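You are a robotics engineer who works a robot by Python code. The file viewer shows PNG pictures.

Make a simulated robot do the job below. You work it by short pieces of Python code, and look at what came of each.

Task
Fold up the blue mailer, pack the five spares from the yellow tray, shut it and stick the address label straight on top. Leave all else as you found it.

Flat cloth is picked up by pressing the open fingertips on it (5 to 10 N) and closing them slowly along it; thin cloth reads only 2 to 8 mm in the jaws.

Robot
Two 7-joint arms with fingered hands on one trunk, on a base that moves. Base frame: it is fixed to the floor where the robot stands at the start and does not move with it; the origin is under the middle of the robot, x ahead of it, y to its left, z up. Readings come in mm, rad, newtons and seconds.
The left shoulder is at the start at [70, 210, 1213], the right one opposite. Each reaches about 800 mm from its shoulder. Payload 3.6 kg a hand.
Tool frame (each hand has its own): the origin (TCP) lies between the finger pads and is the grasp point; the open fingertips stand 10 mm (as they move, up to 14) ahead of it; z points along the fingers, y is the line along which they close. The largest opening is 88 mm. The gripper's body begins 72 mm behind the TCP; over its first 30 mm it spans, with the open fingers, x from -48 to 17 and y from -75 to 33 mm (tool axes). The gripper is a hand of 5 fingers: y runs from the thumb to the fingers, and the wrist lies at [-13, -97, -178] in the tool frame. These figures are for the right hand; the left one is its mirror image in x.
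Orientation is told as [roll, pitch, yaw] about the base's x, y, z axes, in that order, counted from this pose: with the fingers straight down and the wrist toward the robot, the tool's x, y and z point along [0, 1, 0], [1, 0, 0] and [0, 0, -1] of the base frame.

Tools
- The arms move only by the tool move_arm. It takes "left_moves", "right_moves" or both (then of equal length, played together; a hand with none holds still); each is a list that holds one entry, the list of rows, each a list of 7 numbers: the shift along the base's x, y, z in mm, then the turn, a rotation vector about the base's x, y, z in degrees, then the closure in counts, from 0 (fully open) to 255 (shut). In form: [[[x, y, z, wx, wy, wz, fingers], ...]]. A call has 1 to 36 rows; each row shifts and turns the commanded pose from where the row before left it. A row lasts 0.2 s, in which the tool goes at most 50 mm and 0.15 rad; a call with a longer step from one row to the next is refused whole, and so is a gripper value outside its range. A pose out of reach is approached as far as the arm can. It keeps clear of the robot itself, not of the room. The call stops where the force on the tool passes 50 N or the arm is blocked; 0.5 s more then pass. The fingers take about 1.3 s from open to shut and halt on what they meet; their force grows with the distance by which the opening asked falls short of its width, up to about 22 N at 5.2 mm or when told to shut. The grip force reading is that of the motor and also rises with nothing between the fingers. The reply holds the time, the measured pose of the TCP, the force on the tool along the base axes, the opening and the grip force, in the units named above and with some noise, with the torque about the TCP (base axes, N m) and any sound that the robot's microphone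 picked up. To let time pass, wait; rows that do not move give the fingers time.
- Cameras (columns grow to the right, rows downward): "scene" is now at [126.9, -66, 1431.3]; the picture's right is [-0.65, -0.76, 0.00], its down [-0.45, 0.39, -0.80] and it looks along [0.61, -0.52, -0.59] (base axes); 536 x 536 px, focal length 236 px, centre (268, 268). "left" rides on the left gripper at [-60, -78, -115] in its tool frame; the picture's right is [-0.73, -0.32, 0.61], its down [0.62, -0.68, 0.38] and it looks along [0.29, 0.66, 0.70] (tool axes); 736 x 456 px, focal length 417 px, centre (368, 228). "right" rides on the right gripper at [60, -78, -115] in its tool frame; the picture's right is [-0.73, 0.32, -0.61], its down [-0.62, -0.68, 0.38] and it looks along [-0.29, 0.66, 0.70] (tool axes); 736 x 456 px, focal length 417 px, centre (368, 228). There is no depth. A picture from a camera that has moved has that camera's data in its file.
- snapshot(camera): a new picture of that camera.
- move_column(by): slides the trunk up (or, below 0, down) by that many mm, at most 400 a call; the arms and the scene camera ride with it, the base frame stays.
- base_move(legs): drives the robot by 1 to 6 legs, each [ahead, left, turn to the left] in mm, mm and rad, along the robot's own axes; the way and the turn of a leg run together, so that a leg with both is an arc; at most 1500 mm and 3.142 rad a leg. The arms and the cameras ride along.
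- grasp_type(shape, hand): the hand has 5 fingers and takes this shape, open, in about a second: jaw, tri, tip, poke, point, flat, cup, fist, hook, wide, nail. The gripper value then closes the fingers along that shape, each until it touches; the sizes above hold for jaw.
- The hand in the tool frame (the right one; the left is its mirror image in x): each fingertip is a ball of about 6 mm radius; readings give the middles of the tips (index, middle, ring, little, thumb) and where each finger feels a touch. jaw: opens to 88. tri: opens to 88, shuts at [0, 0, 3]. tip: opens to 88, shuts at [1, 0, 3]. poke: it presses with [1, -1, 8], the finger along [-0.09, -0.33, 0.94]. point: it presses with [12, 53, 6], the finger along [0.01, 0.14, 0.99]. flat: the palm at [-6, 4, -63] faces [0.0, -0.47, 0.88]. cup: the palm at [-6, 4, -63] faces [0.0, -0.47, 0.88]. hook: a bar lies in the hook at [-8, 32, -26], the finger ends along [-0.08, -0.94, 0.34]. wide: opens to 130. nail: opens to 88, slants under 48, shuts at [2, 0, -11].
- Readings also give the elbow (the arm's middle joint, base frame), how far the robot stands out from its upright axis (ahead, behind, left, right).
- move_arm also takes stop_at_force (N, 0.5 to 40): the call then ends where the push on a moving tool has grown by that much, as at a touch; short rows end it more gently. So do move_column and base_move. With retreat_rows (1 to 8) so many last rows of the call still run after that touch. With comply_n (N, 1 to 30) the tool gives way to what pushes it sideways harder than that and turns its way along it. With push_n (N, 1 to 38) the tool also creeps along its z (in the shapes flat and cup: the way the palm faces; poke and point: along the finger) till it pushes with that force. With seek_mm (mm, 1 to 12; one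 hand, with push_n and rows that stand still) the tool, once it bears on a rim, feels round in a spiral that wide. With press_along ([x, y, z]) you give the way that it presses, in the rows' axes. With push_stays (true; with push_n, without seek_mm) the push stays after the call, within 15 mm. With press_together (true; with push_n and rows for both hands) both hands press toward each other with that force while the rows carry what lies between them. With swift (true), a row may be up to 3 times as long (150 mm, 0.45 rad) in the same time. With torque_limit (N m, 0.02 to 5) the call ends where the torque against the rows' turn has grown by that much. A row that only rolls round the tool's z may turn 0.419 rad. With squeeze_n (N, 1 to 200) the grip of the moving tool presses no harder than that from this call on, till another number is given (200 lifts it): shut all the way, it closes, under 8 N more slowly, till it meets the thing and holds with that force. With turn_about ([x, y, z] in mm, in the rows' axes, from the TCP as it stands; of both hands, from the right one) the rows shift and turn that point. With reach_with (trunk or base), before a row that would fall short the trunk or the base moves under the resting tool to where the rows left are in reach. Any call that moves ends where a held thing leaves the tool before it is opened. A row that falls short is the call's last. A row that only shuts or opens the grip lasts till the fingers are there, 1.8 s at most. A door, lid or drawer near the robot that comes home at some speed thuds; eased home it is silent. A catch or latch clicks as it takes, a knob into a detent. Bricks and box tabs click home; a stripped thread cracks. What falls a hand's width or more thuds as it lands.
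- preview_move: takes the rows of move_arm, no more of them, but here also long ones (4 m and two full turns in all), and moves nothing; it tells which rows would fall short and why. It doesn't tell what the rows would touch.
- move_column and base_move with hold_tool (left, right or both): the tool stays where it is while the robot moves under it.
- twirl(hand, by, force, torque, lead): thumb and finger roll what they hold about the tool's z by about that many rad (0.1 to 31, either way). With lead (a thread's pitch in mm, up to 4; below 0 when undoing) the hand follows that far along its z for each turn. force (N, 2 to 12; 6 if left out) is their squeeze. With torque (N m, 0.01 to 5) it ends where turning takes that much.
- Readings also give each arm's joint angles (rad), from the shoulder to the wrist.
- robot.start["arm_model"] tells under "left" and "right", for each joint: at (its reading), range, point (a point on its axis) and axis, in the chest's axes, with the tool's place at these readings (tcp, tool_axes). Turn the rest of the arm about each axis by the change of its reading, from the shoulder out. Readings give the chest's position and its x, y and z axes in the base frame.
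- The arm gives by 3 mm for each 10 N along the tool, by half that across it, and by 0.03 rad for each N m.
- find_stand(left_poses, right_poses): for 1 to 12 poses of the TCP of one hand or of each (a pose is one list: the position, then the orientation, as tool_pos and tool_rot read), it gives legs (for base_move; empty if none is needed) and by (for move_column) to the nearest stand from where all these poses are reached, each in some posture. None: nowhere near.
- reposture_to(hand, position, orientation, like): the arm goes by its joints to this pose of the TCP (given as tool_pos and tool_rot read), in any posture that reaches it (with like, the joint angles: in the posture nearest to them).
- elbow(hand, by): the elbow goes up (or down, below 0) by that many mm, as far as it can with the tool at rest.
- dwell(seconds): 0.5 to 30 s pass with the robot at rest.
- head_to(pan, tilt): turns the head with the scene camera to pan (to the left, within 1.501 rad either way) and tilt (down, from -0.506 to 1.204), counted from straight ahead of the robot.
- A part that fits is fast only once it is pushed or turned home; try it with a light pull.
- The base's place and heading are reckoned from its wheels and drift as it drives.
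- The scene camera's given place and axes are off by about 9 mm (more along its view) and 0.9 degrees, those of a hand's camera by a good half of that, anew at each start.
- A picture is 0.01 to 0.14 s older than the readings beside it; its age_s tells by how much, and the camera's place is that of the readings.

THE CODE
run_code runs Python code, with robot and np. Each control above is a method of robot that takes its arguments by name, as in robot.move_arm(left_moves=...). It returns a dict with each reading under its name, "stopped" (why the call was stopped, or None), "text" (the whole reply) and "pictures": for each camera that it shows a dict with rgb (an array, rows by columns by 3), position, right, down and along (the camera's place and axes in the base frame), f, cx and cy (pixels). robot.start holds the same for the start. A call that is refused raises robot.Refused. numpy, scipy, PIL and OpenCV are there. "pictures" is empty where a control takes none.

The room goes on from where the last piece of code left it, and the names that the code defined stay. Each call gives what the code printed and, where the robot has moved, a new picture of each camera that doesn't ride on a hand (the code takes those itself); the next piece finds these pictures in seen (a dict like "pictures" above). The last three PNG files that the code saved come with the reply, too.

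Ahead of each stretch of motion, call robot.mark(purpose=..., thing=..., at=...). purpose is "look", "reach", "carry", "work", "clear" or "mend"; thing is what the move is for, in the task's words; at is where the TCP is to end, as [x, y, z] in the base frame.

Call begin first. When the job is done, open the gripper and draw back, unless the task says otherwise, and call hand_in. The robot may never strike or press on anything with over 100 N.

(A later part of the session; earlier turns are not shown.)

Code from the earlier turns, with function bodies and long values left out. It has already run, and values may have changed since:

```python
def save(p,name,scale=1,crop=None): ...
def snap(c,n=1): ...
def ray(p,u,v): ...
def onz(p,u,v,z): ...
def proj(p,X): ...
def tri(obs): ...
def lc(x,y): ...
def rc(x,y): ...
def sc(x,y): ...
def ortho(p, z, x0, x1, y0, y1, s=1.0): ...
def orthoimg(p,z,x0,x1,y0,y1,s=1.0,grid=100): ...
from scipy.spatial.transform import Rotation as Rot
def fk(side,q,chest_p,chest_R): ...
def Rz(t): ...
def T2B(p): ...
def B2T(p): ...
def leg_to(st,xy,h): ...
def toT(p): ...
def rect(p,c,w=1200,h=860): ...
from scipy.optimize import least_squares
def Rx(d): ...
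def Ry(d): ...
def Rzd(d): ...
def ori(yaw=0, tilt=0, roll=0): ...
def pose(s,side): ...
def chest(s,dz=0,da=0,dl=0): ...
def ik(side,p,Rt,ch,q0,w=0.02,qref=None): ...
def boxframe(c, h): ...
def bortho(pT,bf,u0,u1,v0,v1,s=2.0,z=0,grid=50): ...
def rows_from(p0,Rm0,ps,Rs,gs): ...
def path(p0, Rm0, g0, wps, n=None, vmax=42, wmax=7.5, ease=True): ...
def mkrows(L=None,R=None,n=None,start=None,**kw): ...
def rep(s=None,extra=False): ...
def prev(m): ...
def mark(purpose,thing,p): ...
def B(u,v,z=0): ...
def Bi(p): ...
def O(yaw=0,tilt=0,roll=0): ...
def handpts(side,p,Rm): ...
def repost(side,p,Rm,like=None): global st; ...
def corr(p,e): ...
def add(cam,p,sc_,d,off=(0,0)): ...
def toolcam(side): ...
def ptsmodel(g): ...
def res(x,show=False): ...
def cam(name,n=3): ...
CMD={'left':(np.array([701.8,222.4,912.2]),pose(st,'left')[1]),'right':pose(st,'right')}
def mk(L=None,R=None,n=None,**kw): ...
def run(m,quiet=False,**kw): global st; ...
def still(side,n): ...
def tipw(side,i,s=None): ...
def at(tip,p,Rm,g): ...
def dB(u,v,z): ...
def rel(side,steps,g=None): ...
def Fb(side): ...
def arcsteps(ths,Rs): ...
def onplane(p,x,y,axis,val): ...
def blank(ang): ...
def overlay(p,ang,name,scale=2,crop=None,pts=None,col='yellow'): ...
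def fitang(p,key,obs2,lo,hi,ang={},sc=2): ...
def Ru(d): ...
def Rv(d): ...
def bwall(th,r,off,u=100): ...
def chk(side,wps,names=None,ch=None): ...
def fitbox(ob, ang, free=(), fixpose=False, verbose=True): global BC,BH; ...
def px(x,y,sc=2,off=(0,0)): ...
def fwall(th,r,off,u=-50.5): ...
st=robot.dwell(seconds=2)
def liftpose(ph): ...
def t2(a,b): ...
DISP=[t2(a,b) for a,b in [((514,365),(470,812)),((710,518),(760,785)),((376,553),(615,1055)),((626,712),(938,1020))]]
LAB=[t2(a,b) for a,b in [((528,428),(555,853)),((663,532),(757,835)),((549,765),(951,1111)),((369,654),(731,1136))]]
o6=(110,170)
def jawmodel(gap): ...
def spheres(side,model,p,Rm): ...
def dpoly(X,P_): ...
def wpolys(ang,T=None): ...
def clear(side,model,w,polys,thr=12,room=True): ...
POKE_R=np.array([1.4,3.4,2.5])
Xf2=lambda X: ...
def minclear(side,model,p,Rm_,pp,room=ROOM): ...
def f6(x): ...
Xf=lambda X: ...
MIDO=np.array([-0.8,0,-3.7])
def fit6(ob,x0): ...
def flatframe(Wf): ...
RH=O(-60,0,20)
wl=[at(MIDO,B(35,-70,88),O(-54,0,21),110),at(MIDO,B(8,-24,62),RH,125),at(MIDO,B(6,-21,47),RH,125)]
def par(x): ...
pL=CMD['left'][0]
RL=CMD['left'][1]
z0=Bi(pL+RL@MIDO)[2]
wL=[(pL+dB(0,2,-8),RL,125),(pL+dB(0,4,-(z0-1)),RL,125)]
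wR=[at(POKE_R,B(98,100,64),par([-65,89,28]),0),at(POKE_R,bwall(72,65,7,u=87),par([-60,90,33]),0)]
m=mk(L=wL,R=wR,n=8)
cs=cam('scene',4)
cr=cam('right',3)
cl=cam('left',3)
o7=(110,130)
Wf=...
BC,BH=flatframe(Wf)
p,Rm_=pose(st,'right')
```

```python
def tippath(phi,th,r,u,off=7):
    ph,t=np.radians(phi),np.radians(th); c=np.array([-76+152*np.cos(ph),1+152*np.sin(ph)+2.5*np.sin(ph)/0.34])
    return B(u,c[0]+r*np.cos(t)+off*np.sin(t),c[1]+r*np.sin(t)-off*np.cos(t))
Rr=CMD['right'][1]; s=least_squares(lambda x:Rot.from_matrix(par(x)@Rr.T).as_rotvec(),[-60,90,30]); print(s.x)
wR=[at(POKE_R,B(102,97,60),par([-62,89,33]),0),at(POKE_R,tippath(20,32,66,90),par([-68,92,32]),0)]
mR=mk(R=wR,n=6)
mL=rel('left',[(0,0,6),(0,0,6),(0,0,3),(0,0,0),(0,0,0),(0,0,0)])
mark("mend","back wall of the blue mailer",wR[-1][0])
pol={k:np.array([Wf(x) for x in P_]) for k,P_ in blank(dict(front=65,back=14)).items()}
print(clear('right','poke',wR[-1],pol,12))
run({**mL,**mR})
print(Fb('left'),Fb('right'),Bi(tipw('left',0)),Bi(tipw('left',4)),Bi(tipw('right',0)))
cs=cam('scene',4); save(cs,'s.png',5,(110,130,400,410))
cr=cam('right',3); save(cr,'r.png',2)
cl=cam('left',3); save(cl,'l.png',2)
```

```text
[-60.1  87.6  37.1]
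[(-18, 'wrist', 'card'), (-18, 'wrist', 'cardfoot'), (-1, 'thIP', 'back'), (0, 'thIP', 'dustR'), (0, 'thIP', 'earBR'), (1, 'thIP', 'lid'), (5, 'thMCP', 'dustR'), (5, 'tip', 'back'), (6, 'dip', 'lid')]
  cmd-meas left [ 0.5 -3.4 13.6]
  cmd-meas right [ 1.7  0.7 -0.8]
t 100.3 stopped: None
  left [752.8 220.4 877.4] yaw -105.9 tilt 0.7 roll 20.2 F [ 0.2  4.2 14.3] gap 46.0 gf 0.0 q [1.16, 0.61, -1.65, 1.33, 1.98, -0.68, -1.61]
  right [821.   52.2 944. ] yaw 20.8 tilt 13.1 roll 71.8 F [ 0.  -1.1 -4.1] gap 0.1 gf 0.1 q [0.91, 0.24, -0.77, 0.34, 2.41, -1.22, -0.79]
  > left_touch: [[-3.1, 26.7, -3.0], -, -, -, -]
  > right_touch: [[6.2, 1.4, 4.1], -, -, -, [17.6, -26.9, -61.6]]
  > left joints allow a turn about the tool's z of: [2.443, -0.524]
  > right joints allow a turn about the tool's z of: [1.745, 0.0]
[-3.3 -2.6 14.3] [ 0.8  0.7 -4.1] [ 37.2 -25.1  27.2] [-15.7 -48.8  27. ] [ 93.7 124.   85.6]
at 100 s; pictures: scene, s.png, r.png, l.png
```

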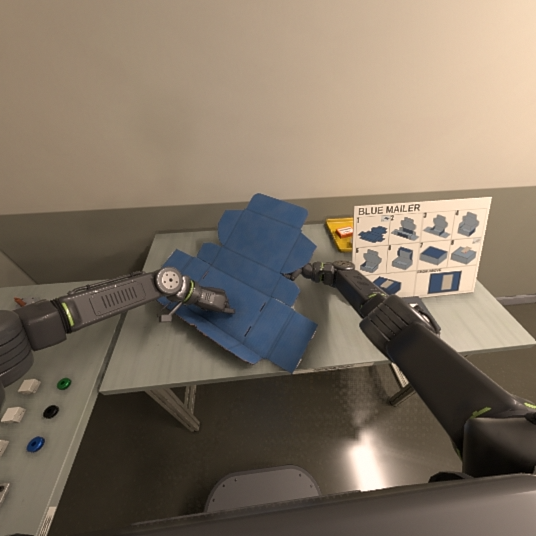

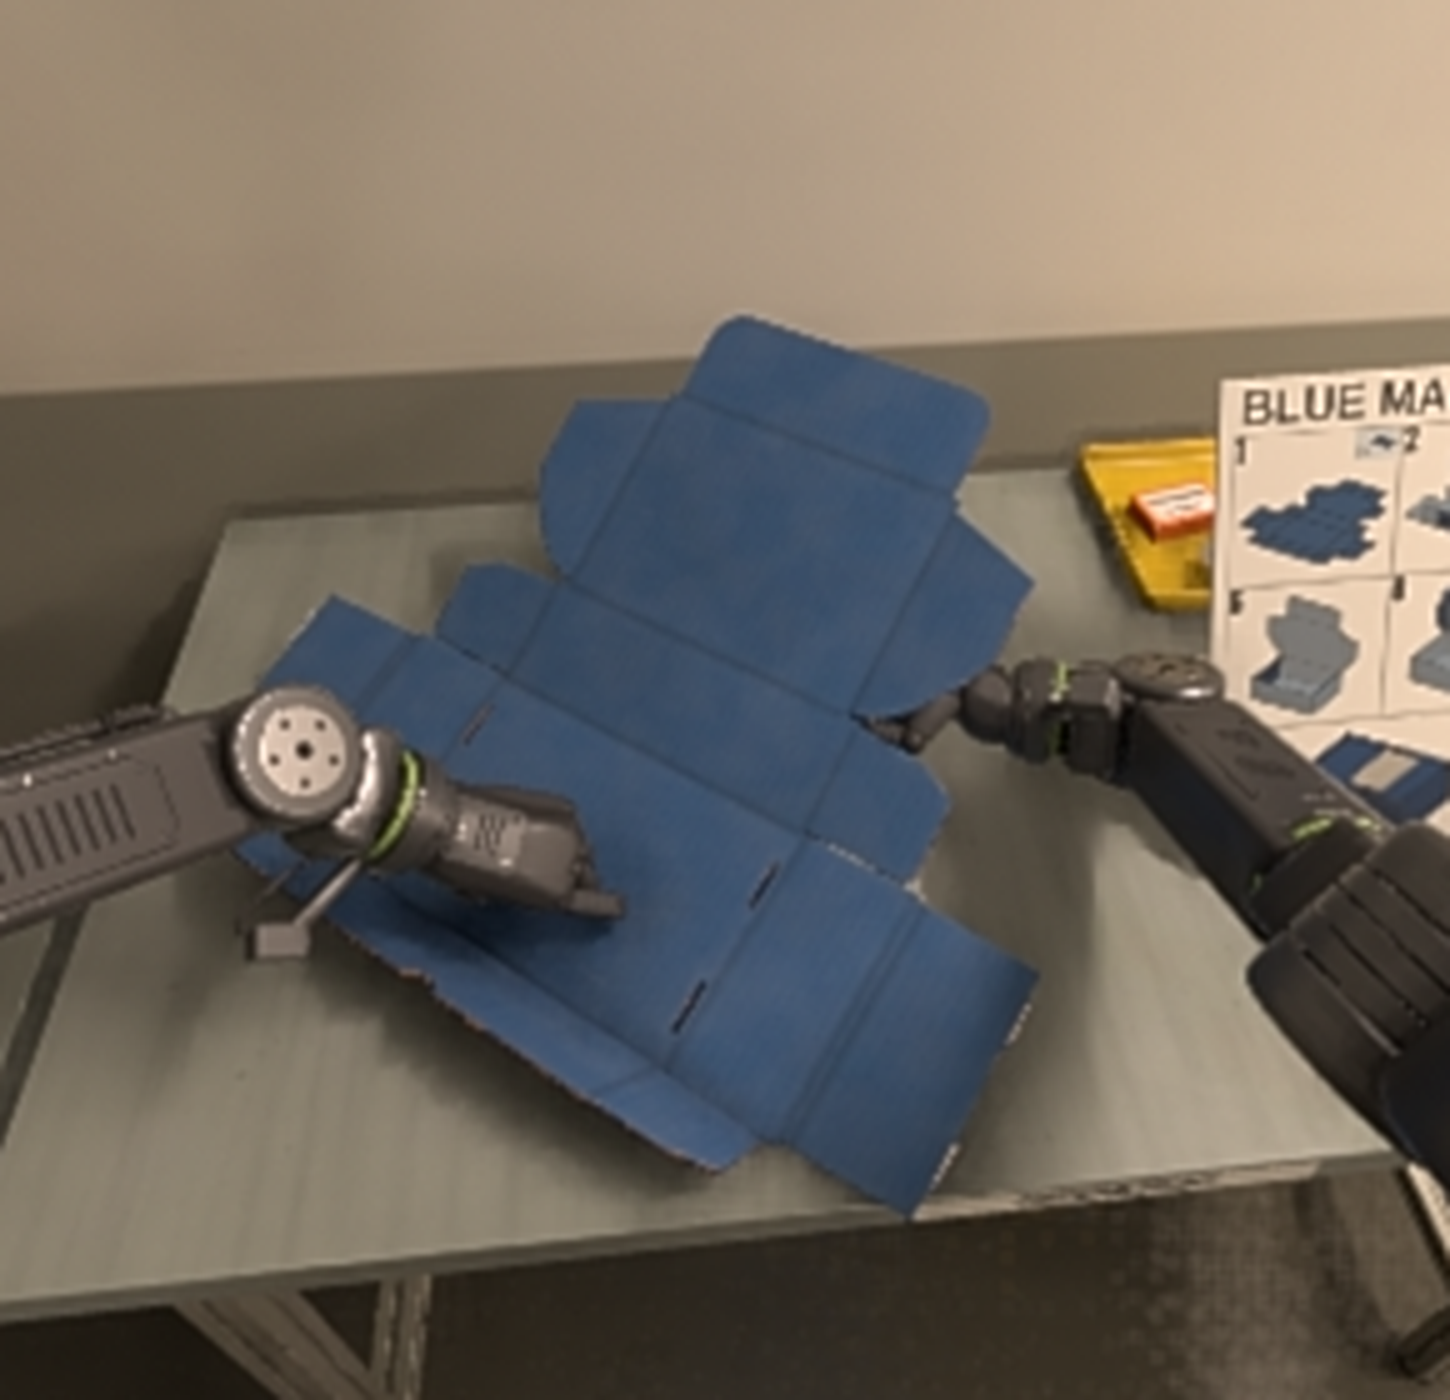

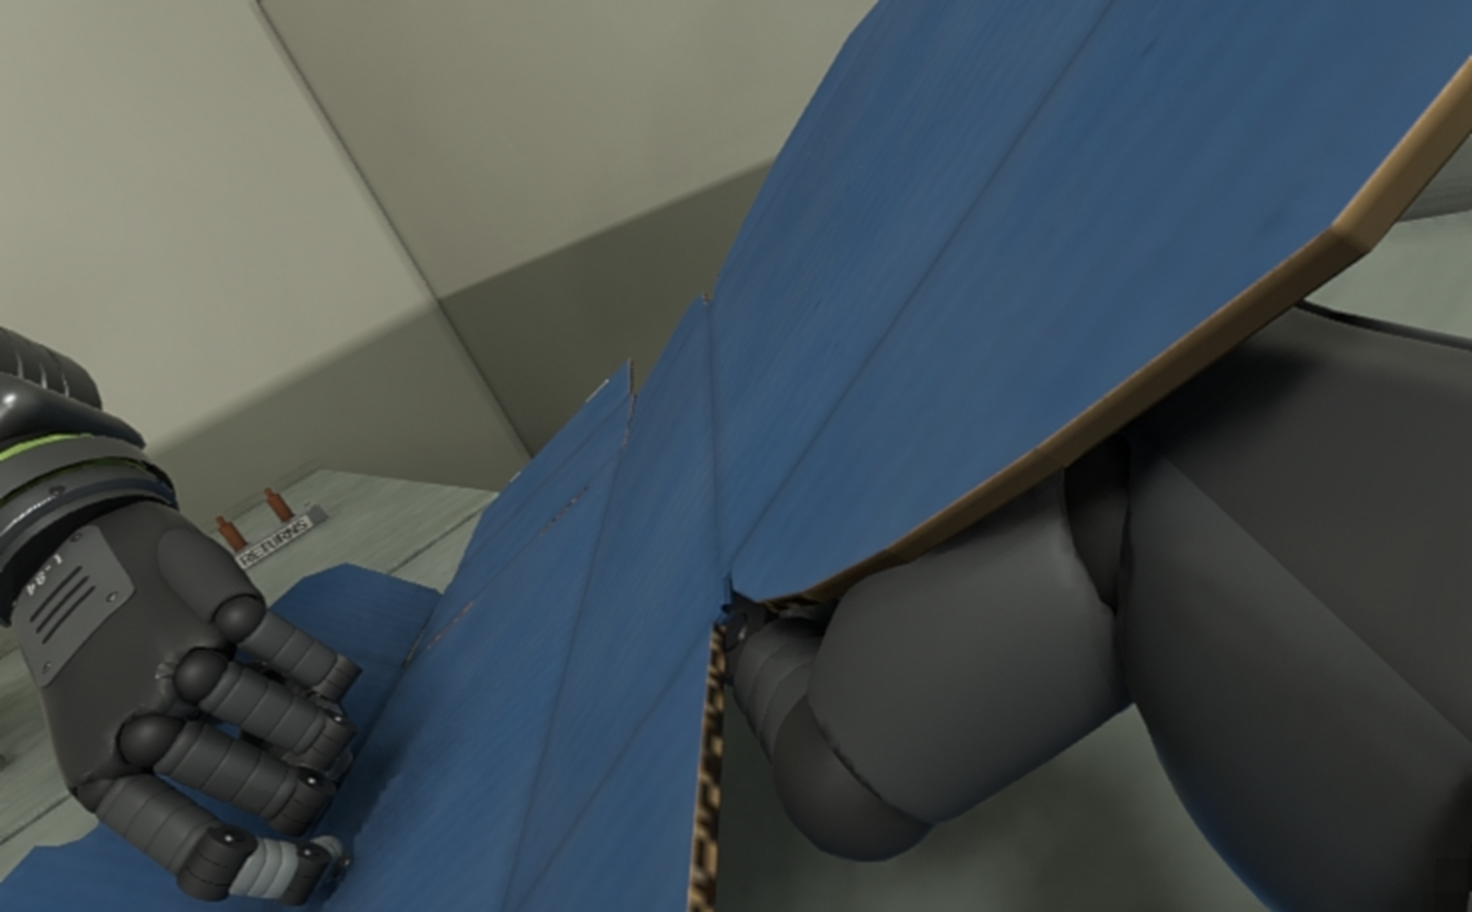

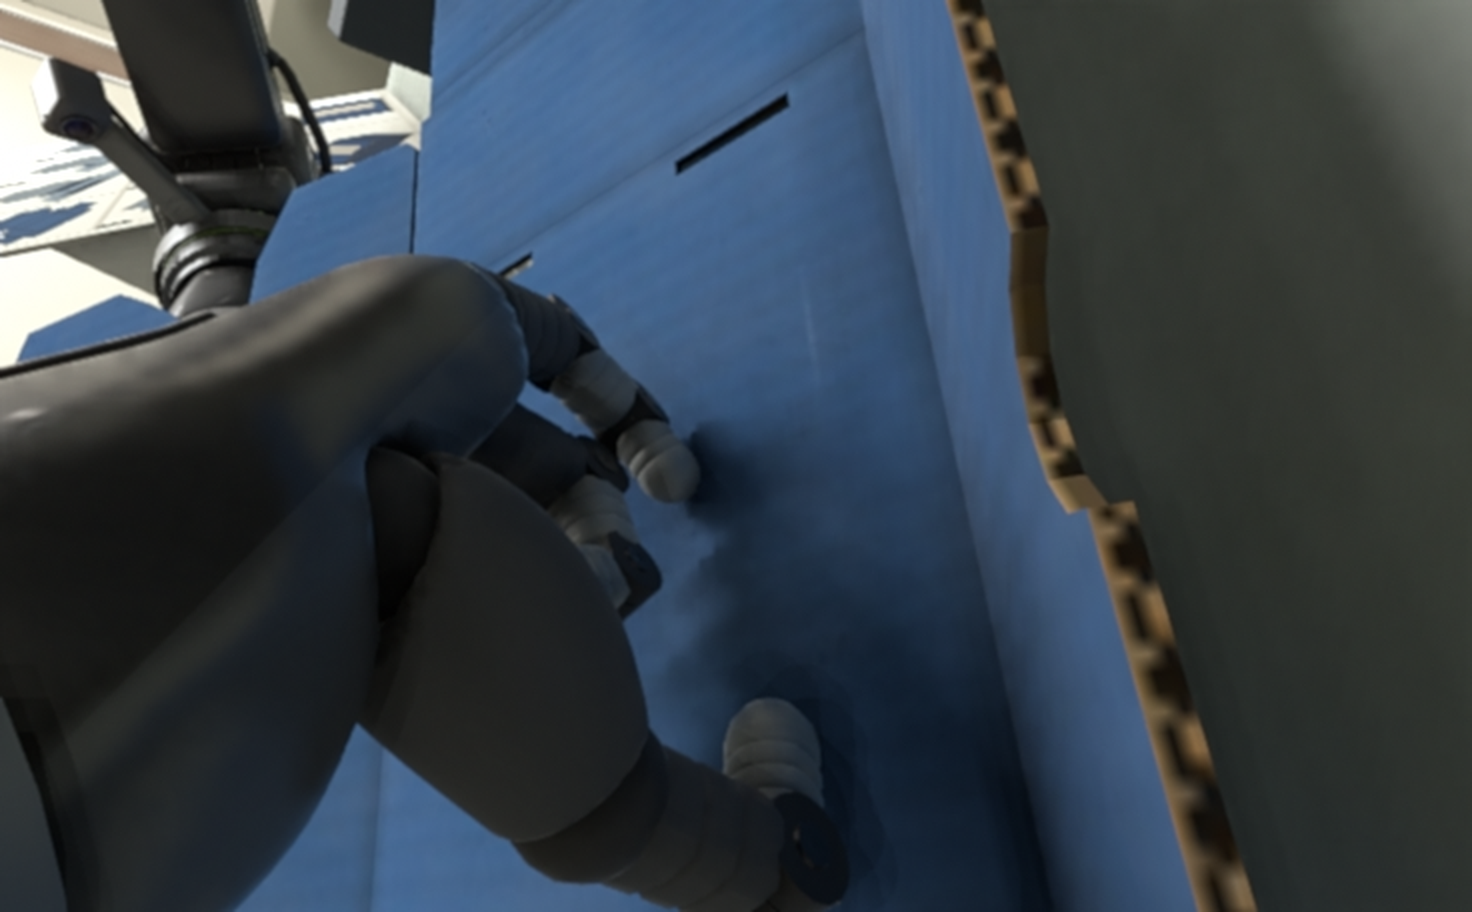

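```python
cs=cam('scene',8)
overlay(cs,None,'s.png',6,(330,180,520,350),pts=[np.array(x,float) for x in [(736.7,-178.3,865.7),(899.1,-182.4,1118.9),(751.5,-608.3,860),(928.5,-176.2,860)]]+DISP+LAB)
p,Rm_=pose(st,'right'); print('wrist',p+Rm_@np.array([-13,-97,-178]),B2T(st['right_elbow']))
wR=[at(POKE_R,tippath(13,48,66,90),par([-64,90,38]),0),at(POKE_R,tippath(6,64,66,90),par([-58,90,40]),0),at(POKE_R,tippath(0,80,66,90),par([-52,91,41]),0)]
for w in wR: print(w[0]+w[1]@np.array([-13,-97,-178]),clear('right','poke',w,{},25))
print(clear('right','poke',(p,Rm_),{},25))
for w,th in zip(wR[-1:],(80,)):
    pol=wpolys(dict(front=66,back=th)); print(th,clear('right','poke',w,pol,14))
```

```text
wrist [ 785.  -146.7  964.1] [ 526.9 -125.9 1104. ]
[ 760.2 -136.8  963.5] [(1, 'wrist', 'card'), (2, 'wrist', 'cardfoot')]
[ 743.5 -126.5  960.8] [(17, 'wrist', 'card'), (18, 'wrist', 'cardfoot')]
[ 727.6 -114.6  954.1] []
[(-18, 'wrist', 'card'), (-17, 'wrist', 'cardfoot')]
80 [(-3, 'thIP', 'back'), (-3, 'thIP', 'earBR'), (-1, 'thIP', 'dustR'), (0, 'thIP', 'lid'), (1, 'thMCP', 'earBR'), (1, 'tip', 'back'), (5, 'tip', 'lid'), (9, 'thMCP', 'dustR'), (10, 'dip', 'back')]
at 100 s; pictures: s.png
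```

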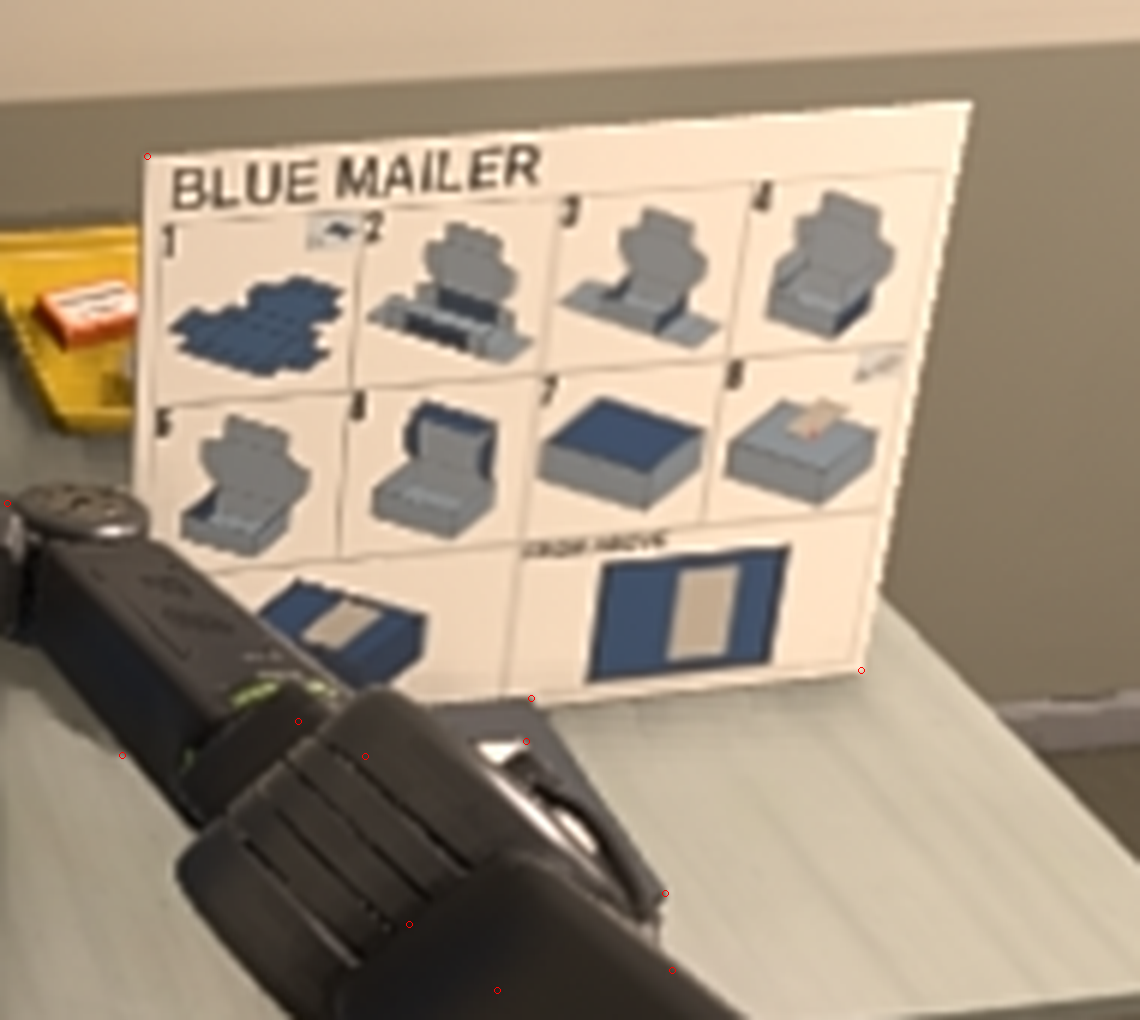

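```python
wR=[at(POKE_R,tippath(13,48,66,89),par([-64,91,38]),0),at(POKE_R,tippath(6,64,66,88),par([-58,93,39]),0),at(POKE_R,tippath(0,80,66,87),par([-52,95,39]),0)]
ok=all(not [c for c in clear('right','poke',w,{},0)] for w in wR[1:]); print(ok)
mR=mk(R=wR,n=8,ease=False)
mL=rel('left',[(0,0.5,-4),(0,0.5,-3.5),(0,0.5,-3),(0,0.5,-2.5),(0,0.5,-2.5),(0,0.3,-2.5),(0,0.2,-2),(0,0,-2)])
mark("work","back wall of the blue mailer",wR[-1][0])
if ok: run({**mL,**mR})
print(Fb('left'),Fb('right'),Bi(tipw('left',0)),Bi(tipw('left',4)),Bi(tipw('right',0)))
cs=cam('scene',4); overlay(cs,dict(front=66,back=80),'s.png',5,(110,130,400,410))
cr=cam('right',3); overlay(cr,dict(front=66,back=80),'r.png',2)
cl=cam('left',3); overlay(cl,dict(front=66,back=80),'l.png',2)
```

```text
True
  cmd-meas left [-1.   1.1 -3.9]
  cmd-meas right [ 0.4  0.3 -2.3]
t 102.5 stopped: None
  left [756.1 217.3 859.3] yaw -105.8 tilt 0.7 roll 20.2 F [ 0.5  3.3 22.1] gap 46.2 gf 0.1 q [1.11, 0.57, -1.62, 1.25, 2.0, -0.69, -1.67]
  right [799.6  75.4 925.6] yaw 20.1 tilt 26.2 roll 61.1 F [ 2.9 -2.9  1.6] gap 0.1 gf 0.1 q [0.64, 0.36, -0.69, 0.86, 2.35, -0.9, -0.95]
  > left_touch: [[-3.4, 27.3, -3.9], -, -, -, [-5.3, -24.9, -5.8]]
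  > right_touch: [[3.7, 1.8, 7.0], -, -, -, -]
  > left joints allow a turn about the tool's z of: [2.269, -0.524]
  > right joints allow a turn about the tool's z of: [2.443, -0.175]
[-2.9 -1.7 22.1] [0.4 4.1 1.6] [ 37.4 -20.6   9.2] [-15.4 -44.4   8.9] [88.4 94.  66.4]
at 103 s; pictures: scene, s.png, r.png, l.png
```

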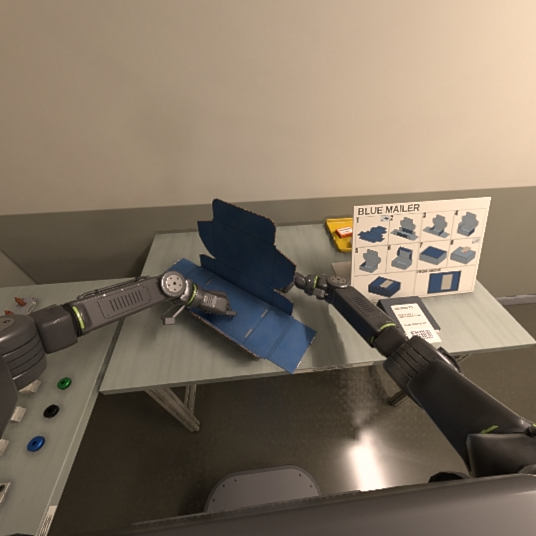

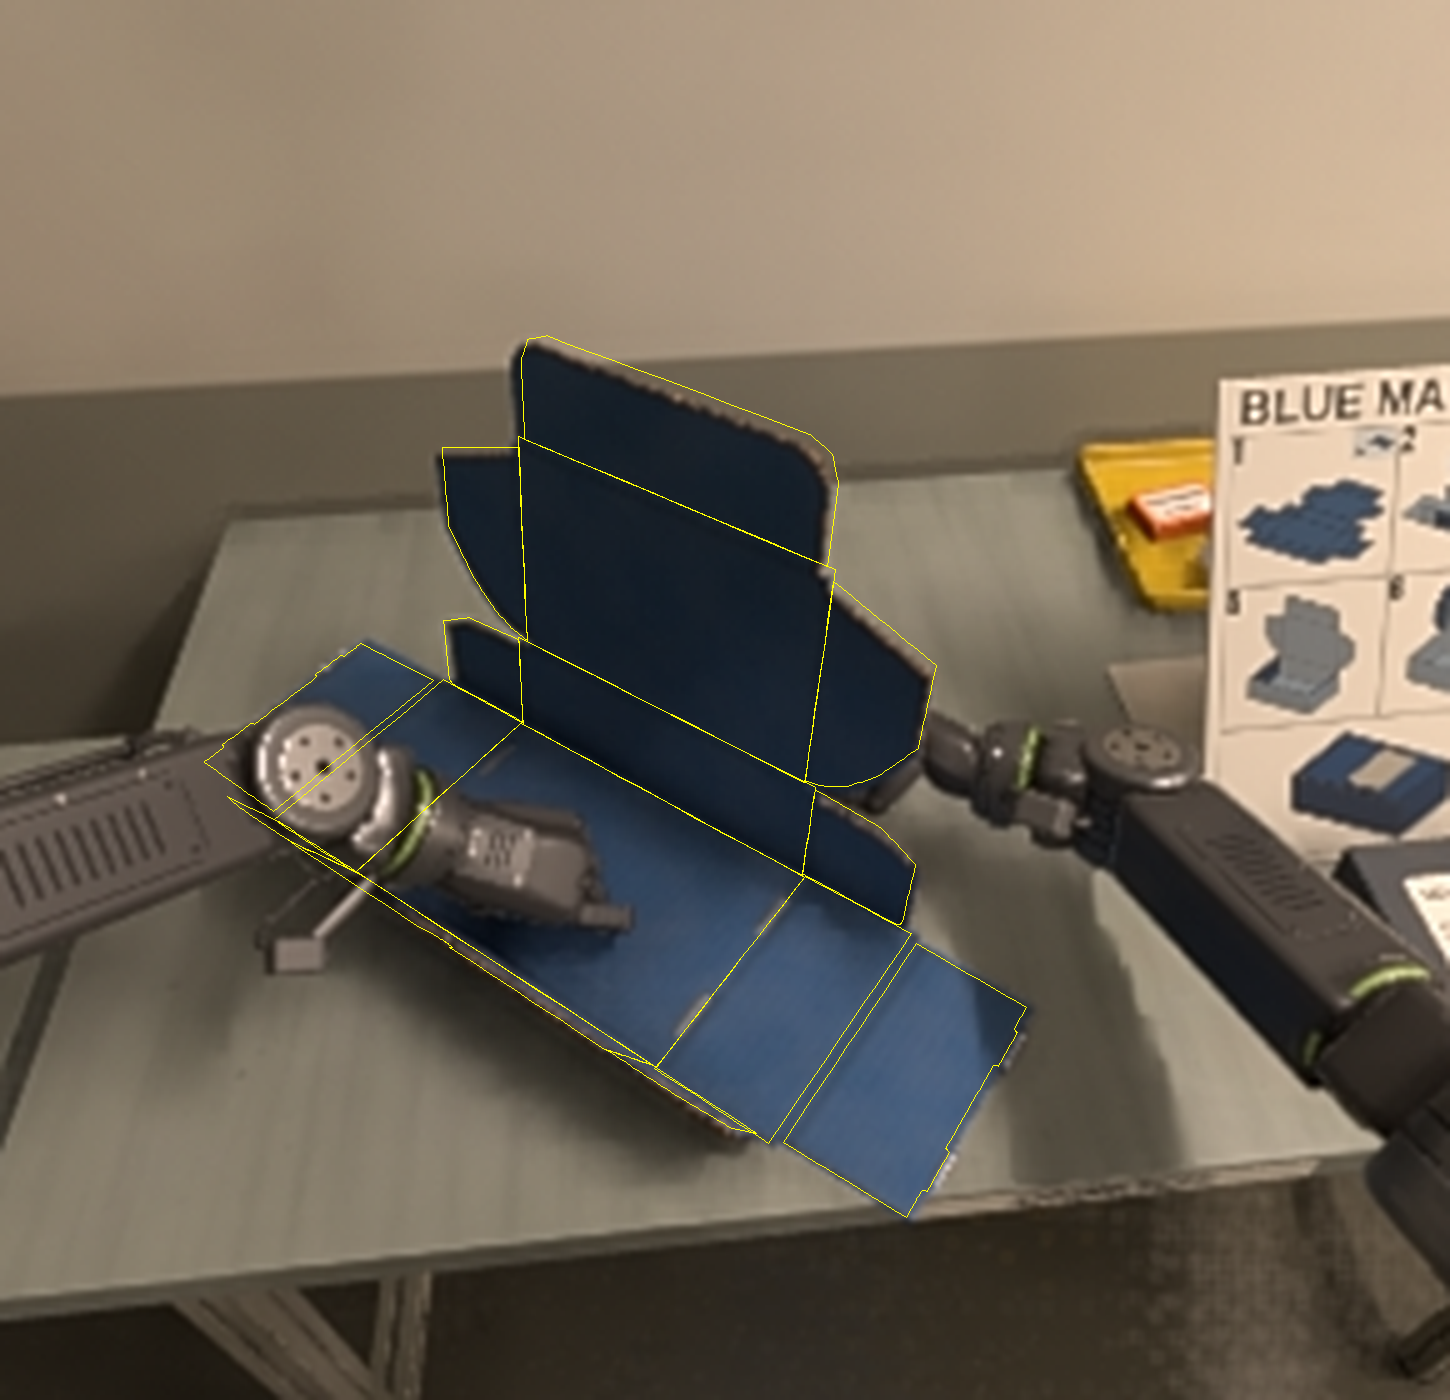

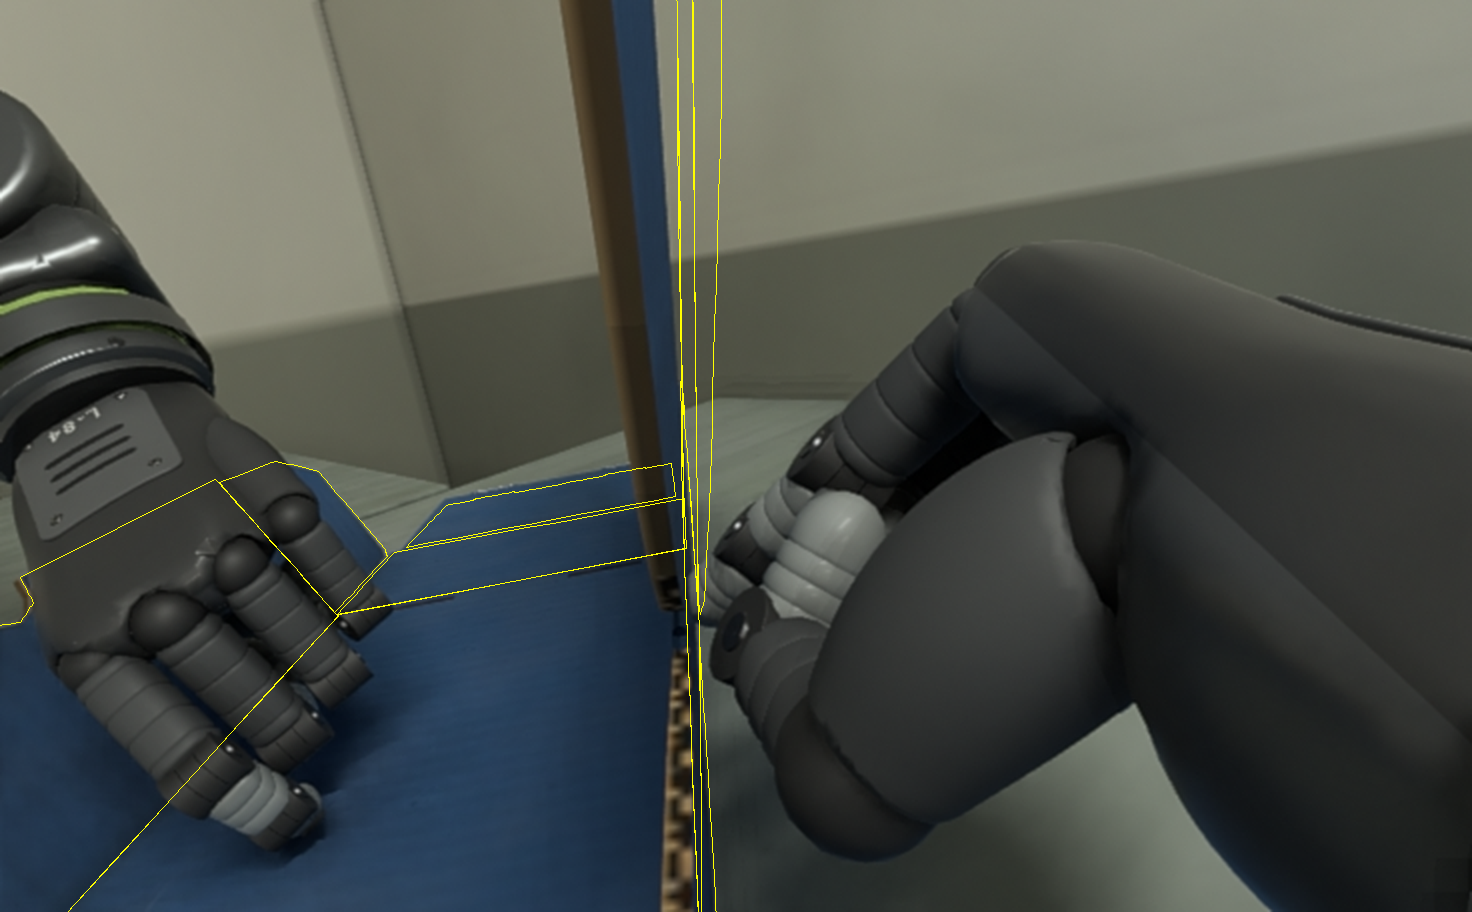

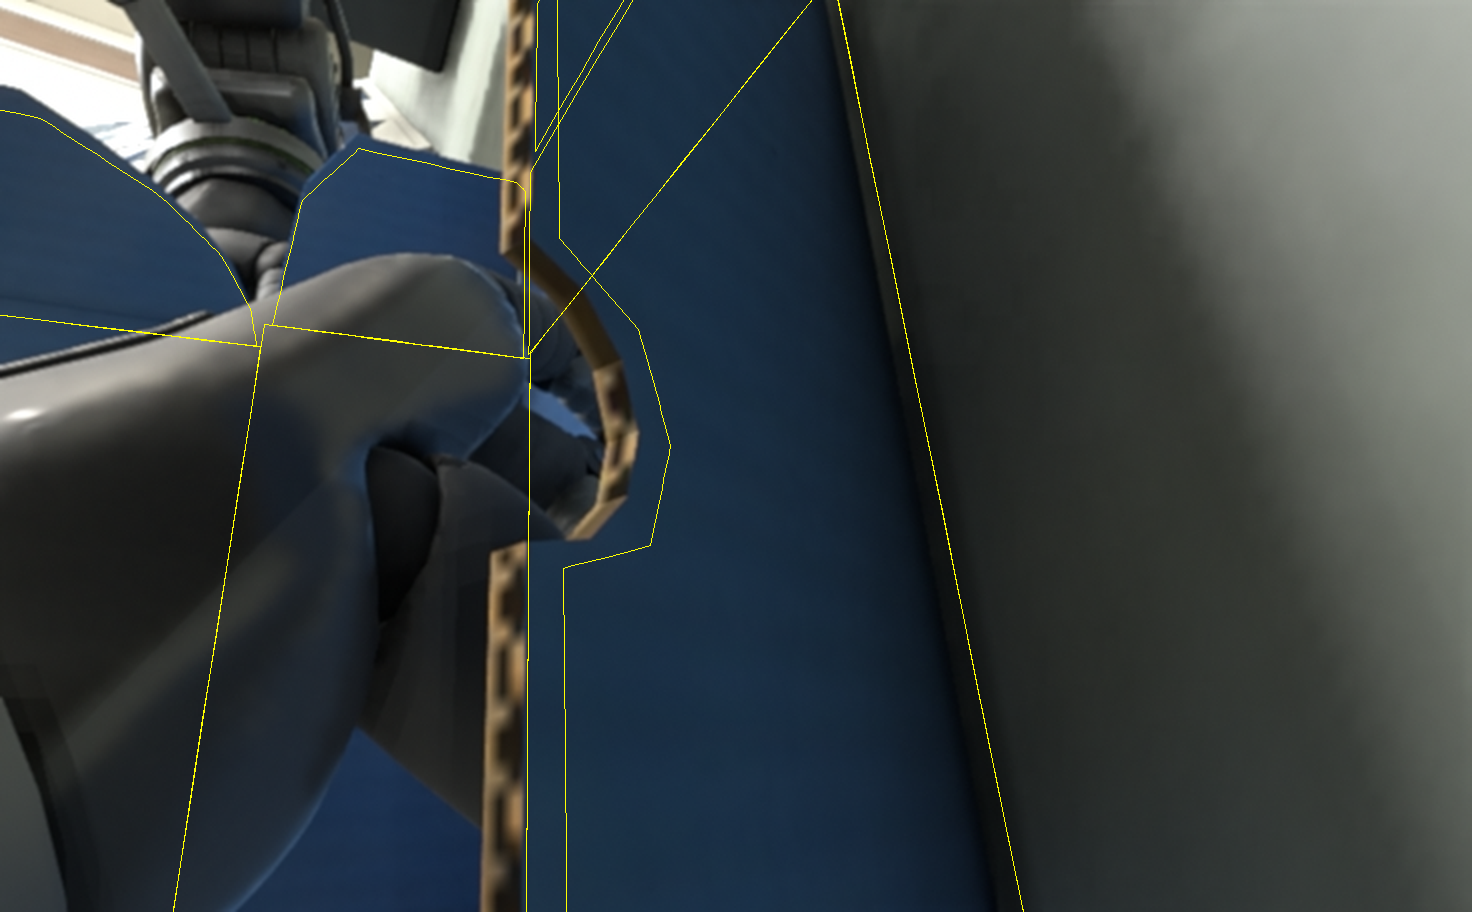

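```python
wl=pose(st,'left')
for th in (118,124,130,135):
    pol=wpolys(dict(front=66,back=th)); print(th,clear('left','nail44',wl,{k:pol[k] for k in ['lid','tuck','dustL','back','earBL']},5,room=False))
wR=[at(POKE_R,bwall(100,66,7,u=87),par([-42,96,39]),0),at(POKE_R,bwall(124,66,7,u=87),par([-24,98,39]),0)]
print([clear('right','poke',w,{},10) for w in wR])
mark("work","back wall of the blue mailer",wR[-1][0])
run(mk(R=wR,n=6))
print(Fb('left'),Fb('right'),Bi(tipw('right',0)))
cs=cam('scene',4); overlay(cs,dict(front=66,back=124),'s.png',5,(110,130,400,410))
cr=cam('right',3); overlay(cr,dict(front=66,back=124),'r.png',2)
```

```text
118 []
124 []
130 [(-15, 'wrist', 'tuck'), (-6, 'wrist', 'lid'), (4, 'mcp4', 'lid')]
135 [(-37, 'wrist', 'tuck'), (-18, 'wrist', 'lid'), (-10, 'flange', 'lid'), (-7, 'mcp4', 'lid'), (-3, 'palm2', 'lid'), (0, 'palm', 'lid'), (3, 'flange', 'tuck'), (3, 'mcp3', 'lid')]
[[], []]
  cmd-meas right [ 1.4 -0.1 -3.4]
t 104.4 stopped: None
  left [756.2 216.8 859.1] yaw -105.8 tilt 0.3 roll 20.1 F [-0.9  1.6 21.4] gap 45.4 gf 0.1 q [1.13, 0.56, -1.65, 1.25, 2.01, -0.68, -1.66]
  right [761.1 106.9 922. ] yaw 38.4 tilt 38.2 roll 31.1 F [ 1.4 -1.2  0.7] gap 0.1 gf 0.2 q [0.52, 0.47, -0.77, 1.29, 2.17, -0.61, -1.15]
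  > left_touch: [[-2.4, 27.2, -3.8], -, -, -, [-5.1, -26.4, -5.1]]
  > right_touch: [[4.1, 0.0, 7.6], -, -, -, -]
  > right joints allow a turn about the tool's z of: [0.349, -0.873]
[-0.6 -1.7 21.4] [0.  1.8 0.7] [90.7 42.6 61.3]
at 104 s; pictures: scene, s.png, r.png
```

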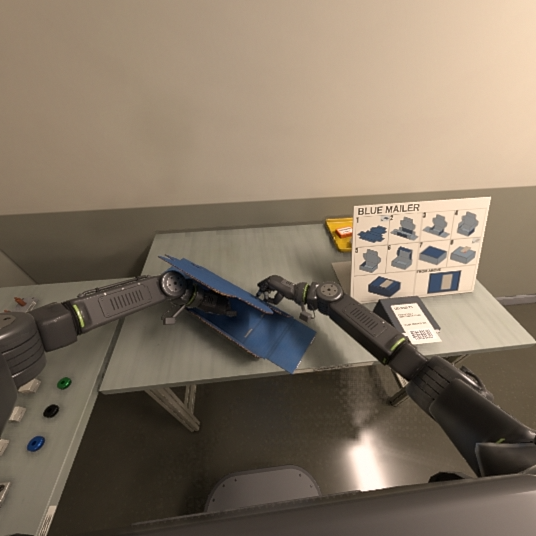

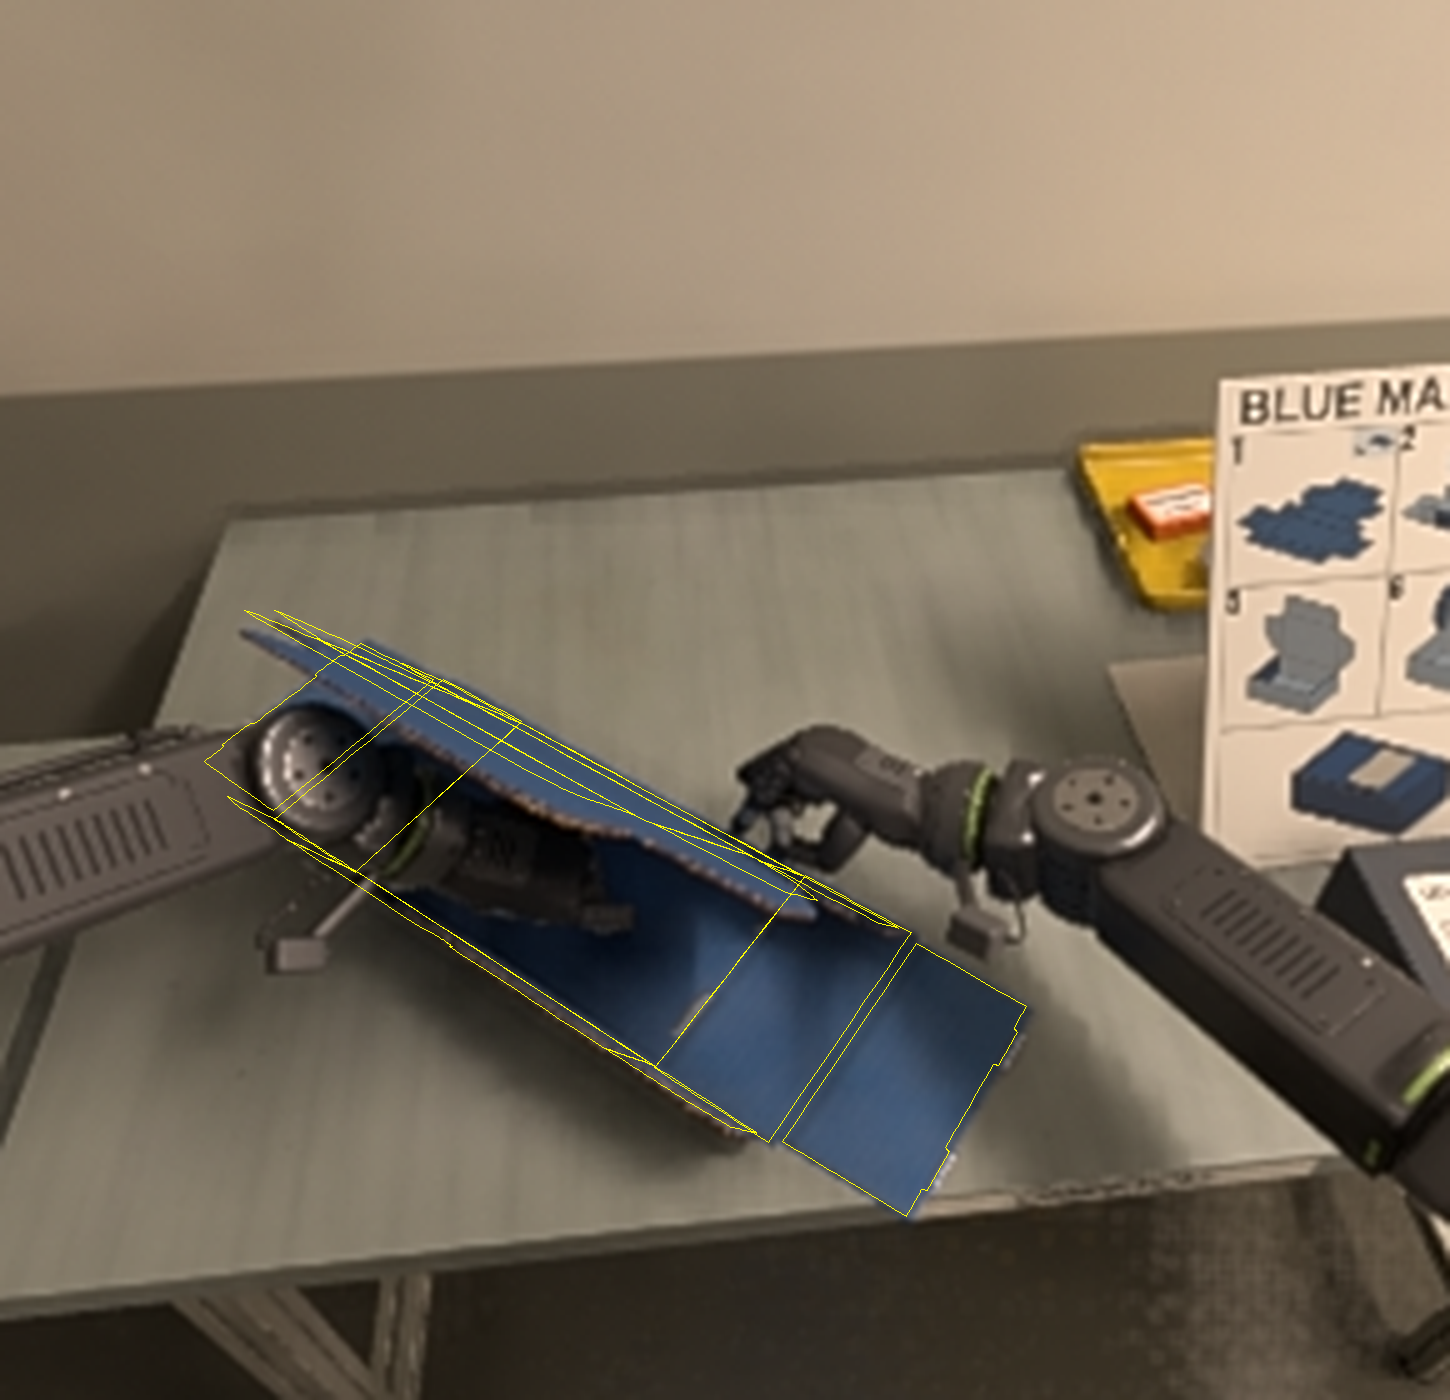

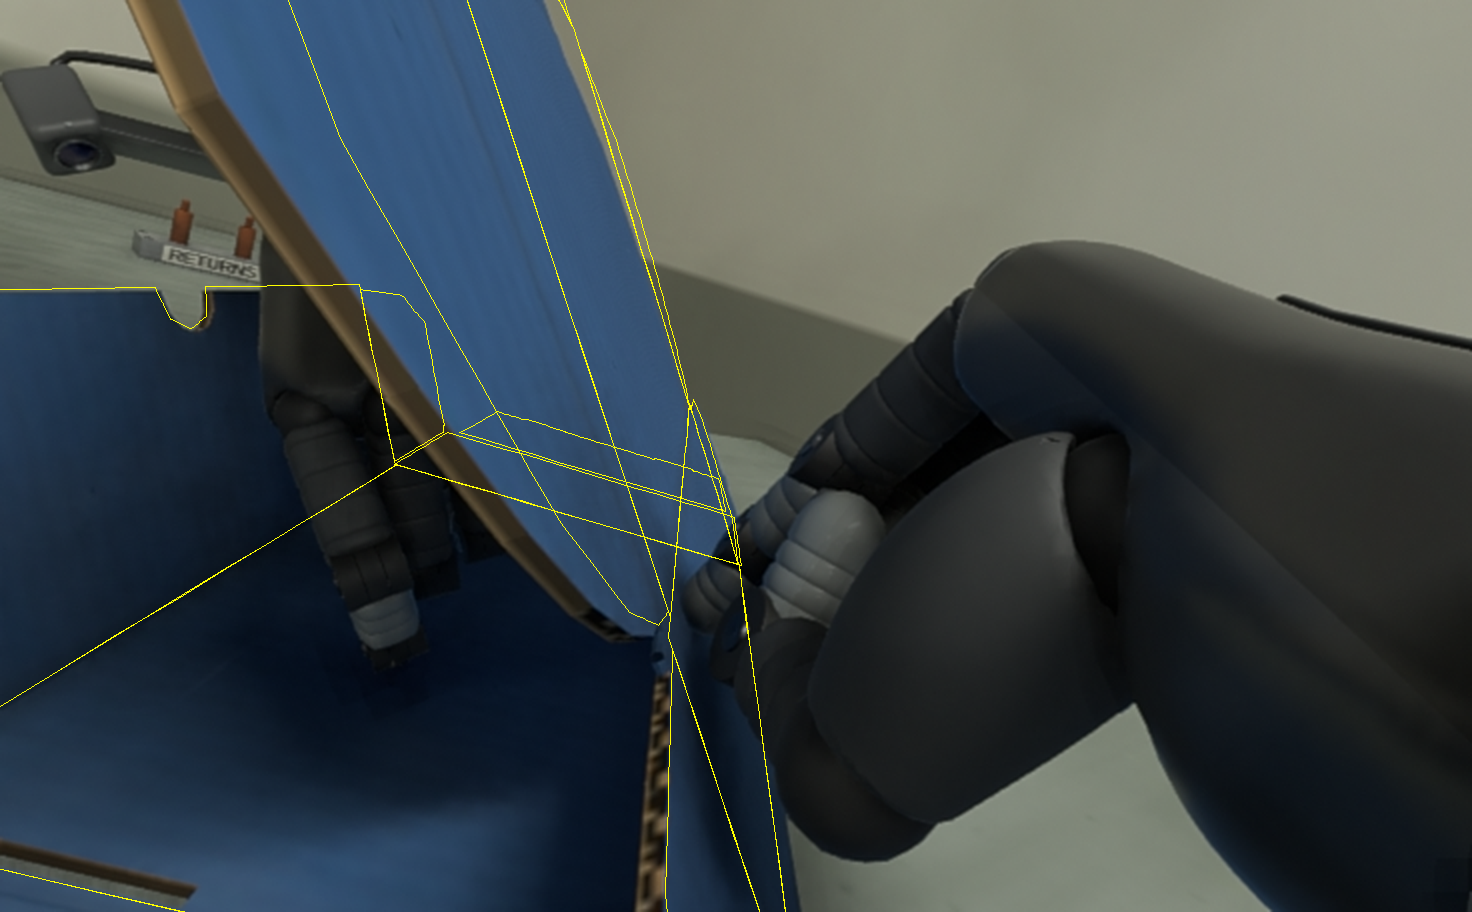

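```python
w=at(POKE_R,bwall(135,65,7,u=87),par([-18,98,39]),0)
m=mk(R=[w],n=3); m['right_moves'][0]+=still('right',10)['right_moves'][0]
run(m)
print(Fb('left'),Fb('right'),Bi(tipw('right',0)))
cr=cam('right',1); overlay(cr,dict(front=66,back=135),'r0.png',2)
wR=[at(POKE_R,bwall(110,66,7,u=87),par([-30,97,39]),0),at(POKE_R,bwall(88,66,7,u=90),par([-42,95,40]),0),at(POKE_R,bwall(68,64,8,u=100),par([-48,92,42]),0)]
cc=[clear('right','poke',w,{},8) for w in wR]; print(cc)
if not any(cc):
    run(mk(R=wR,n=8))
print(Fb('left'),Fb('right'),Bi(tipw('right',0)))
cs=cam('scene',4); overlay(cs,dict(front=66,back=80),'s.png',5,(110,130,400,410))
cr=cam('right',3); overlay(cr,dict(front=66,back=80),'r.png',2)
```

```text
cmd-meas right [ 1.4  1.6 -3.4]
t 107.1 stopped: None
  left [754.9 216.1 860.1] yaw -106.0 tilt 0.3 roll 20.2 F [-1.1  1.3 21.9] gap 45.2 gf 0.1 q [1.13, 0.56, -1.65, 1.25, 2.01, -0.68, -1.66]
  right [753.5 111.4 914.5] yaw 43.4 tilt 39.5 roll 23.4 F [ 3.5 -2.2  3.3] gap 0.1 gf 0.1 q [0.49, 0.48, -0.78, 1.35, 2.1, -0.55, -1.19]
  > left_mean force: [0.13, 1.21, 21.6]
  > left_touch: [[-2.2, 26.9, -3.9], -, -, -, [-4.9, -25.6, -4.8]]
  > right_mean force: [1.69, -4.34, 3.51]
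  > right_touch: [[4.3, 1.1, 7.7], -, -, -, -]
  > right joints allow a turn about the tool's z of: [0.349, -1.222]
[-0.3 -1.7 21.9] [-0.5  4.1  3.3] [90.1 34.7 53.9]
[[], [], []]
  cmd-meas right [ 1.3  0.3 -0.4]
t 110.1 stopped: None
  left [754.9 216.2 860. ] yaw -105.9 tilt 0.3 roll 20.2 F [-0.7  0.9 21.3] gap 44.9 gf 0.1 q [1.13, 0.56, -1.66, 1.25, 2.01, -0.67, -1.66]
  right [800.2  57.2 916.3] yaw 17.9 tilt 27.9 roll 56.7 F [-0.4 -0.2  0.7] gap 0.1 gf 0.0 q [0.6, 0.41, -0.69, 0.94, 2.37, -0.8, -1.0]
  > left_touch: [[-2.7, 26.2, -4.4], -, -, -, [-4.9, -26.2, -5.2]]
  > right joints allow a turn about the tool's z of: [2.618, -0.349]
[-0.2 -1.1 21.3] [ 0.4 -0.2  0.7] [105.1 104.7  55.6]
at 110 s; pictures: scene, r0.png, s.png, r.png
```

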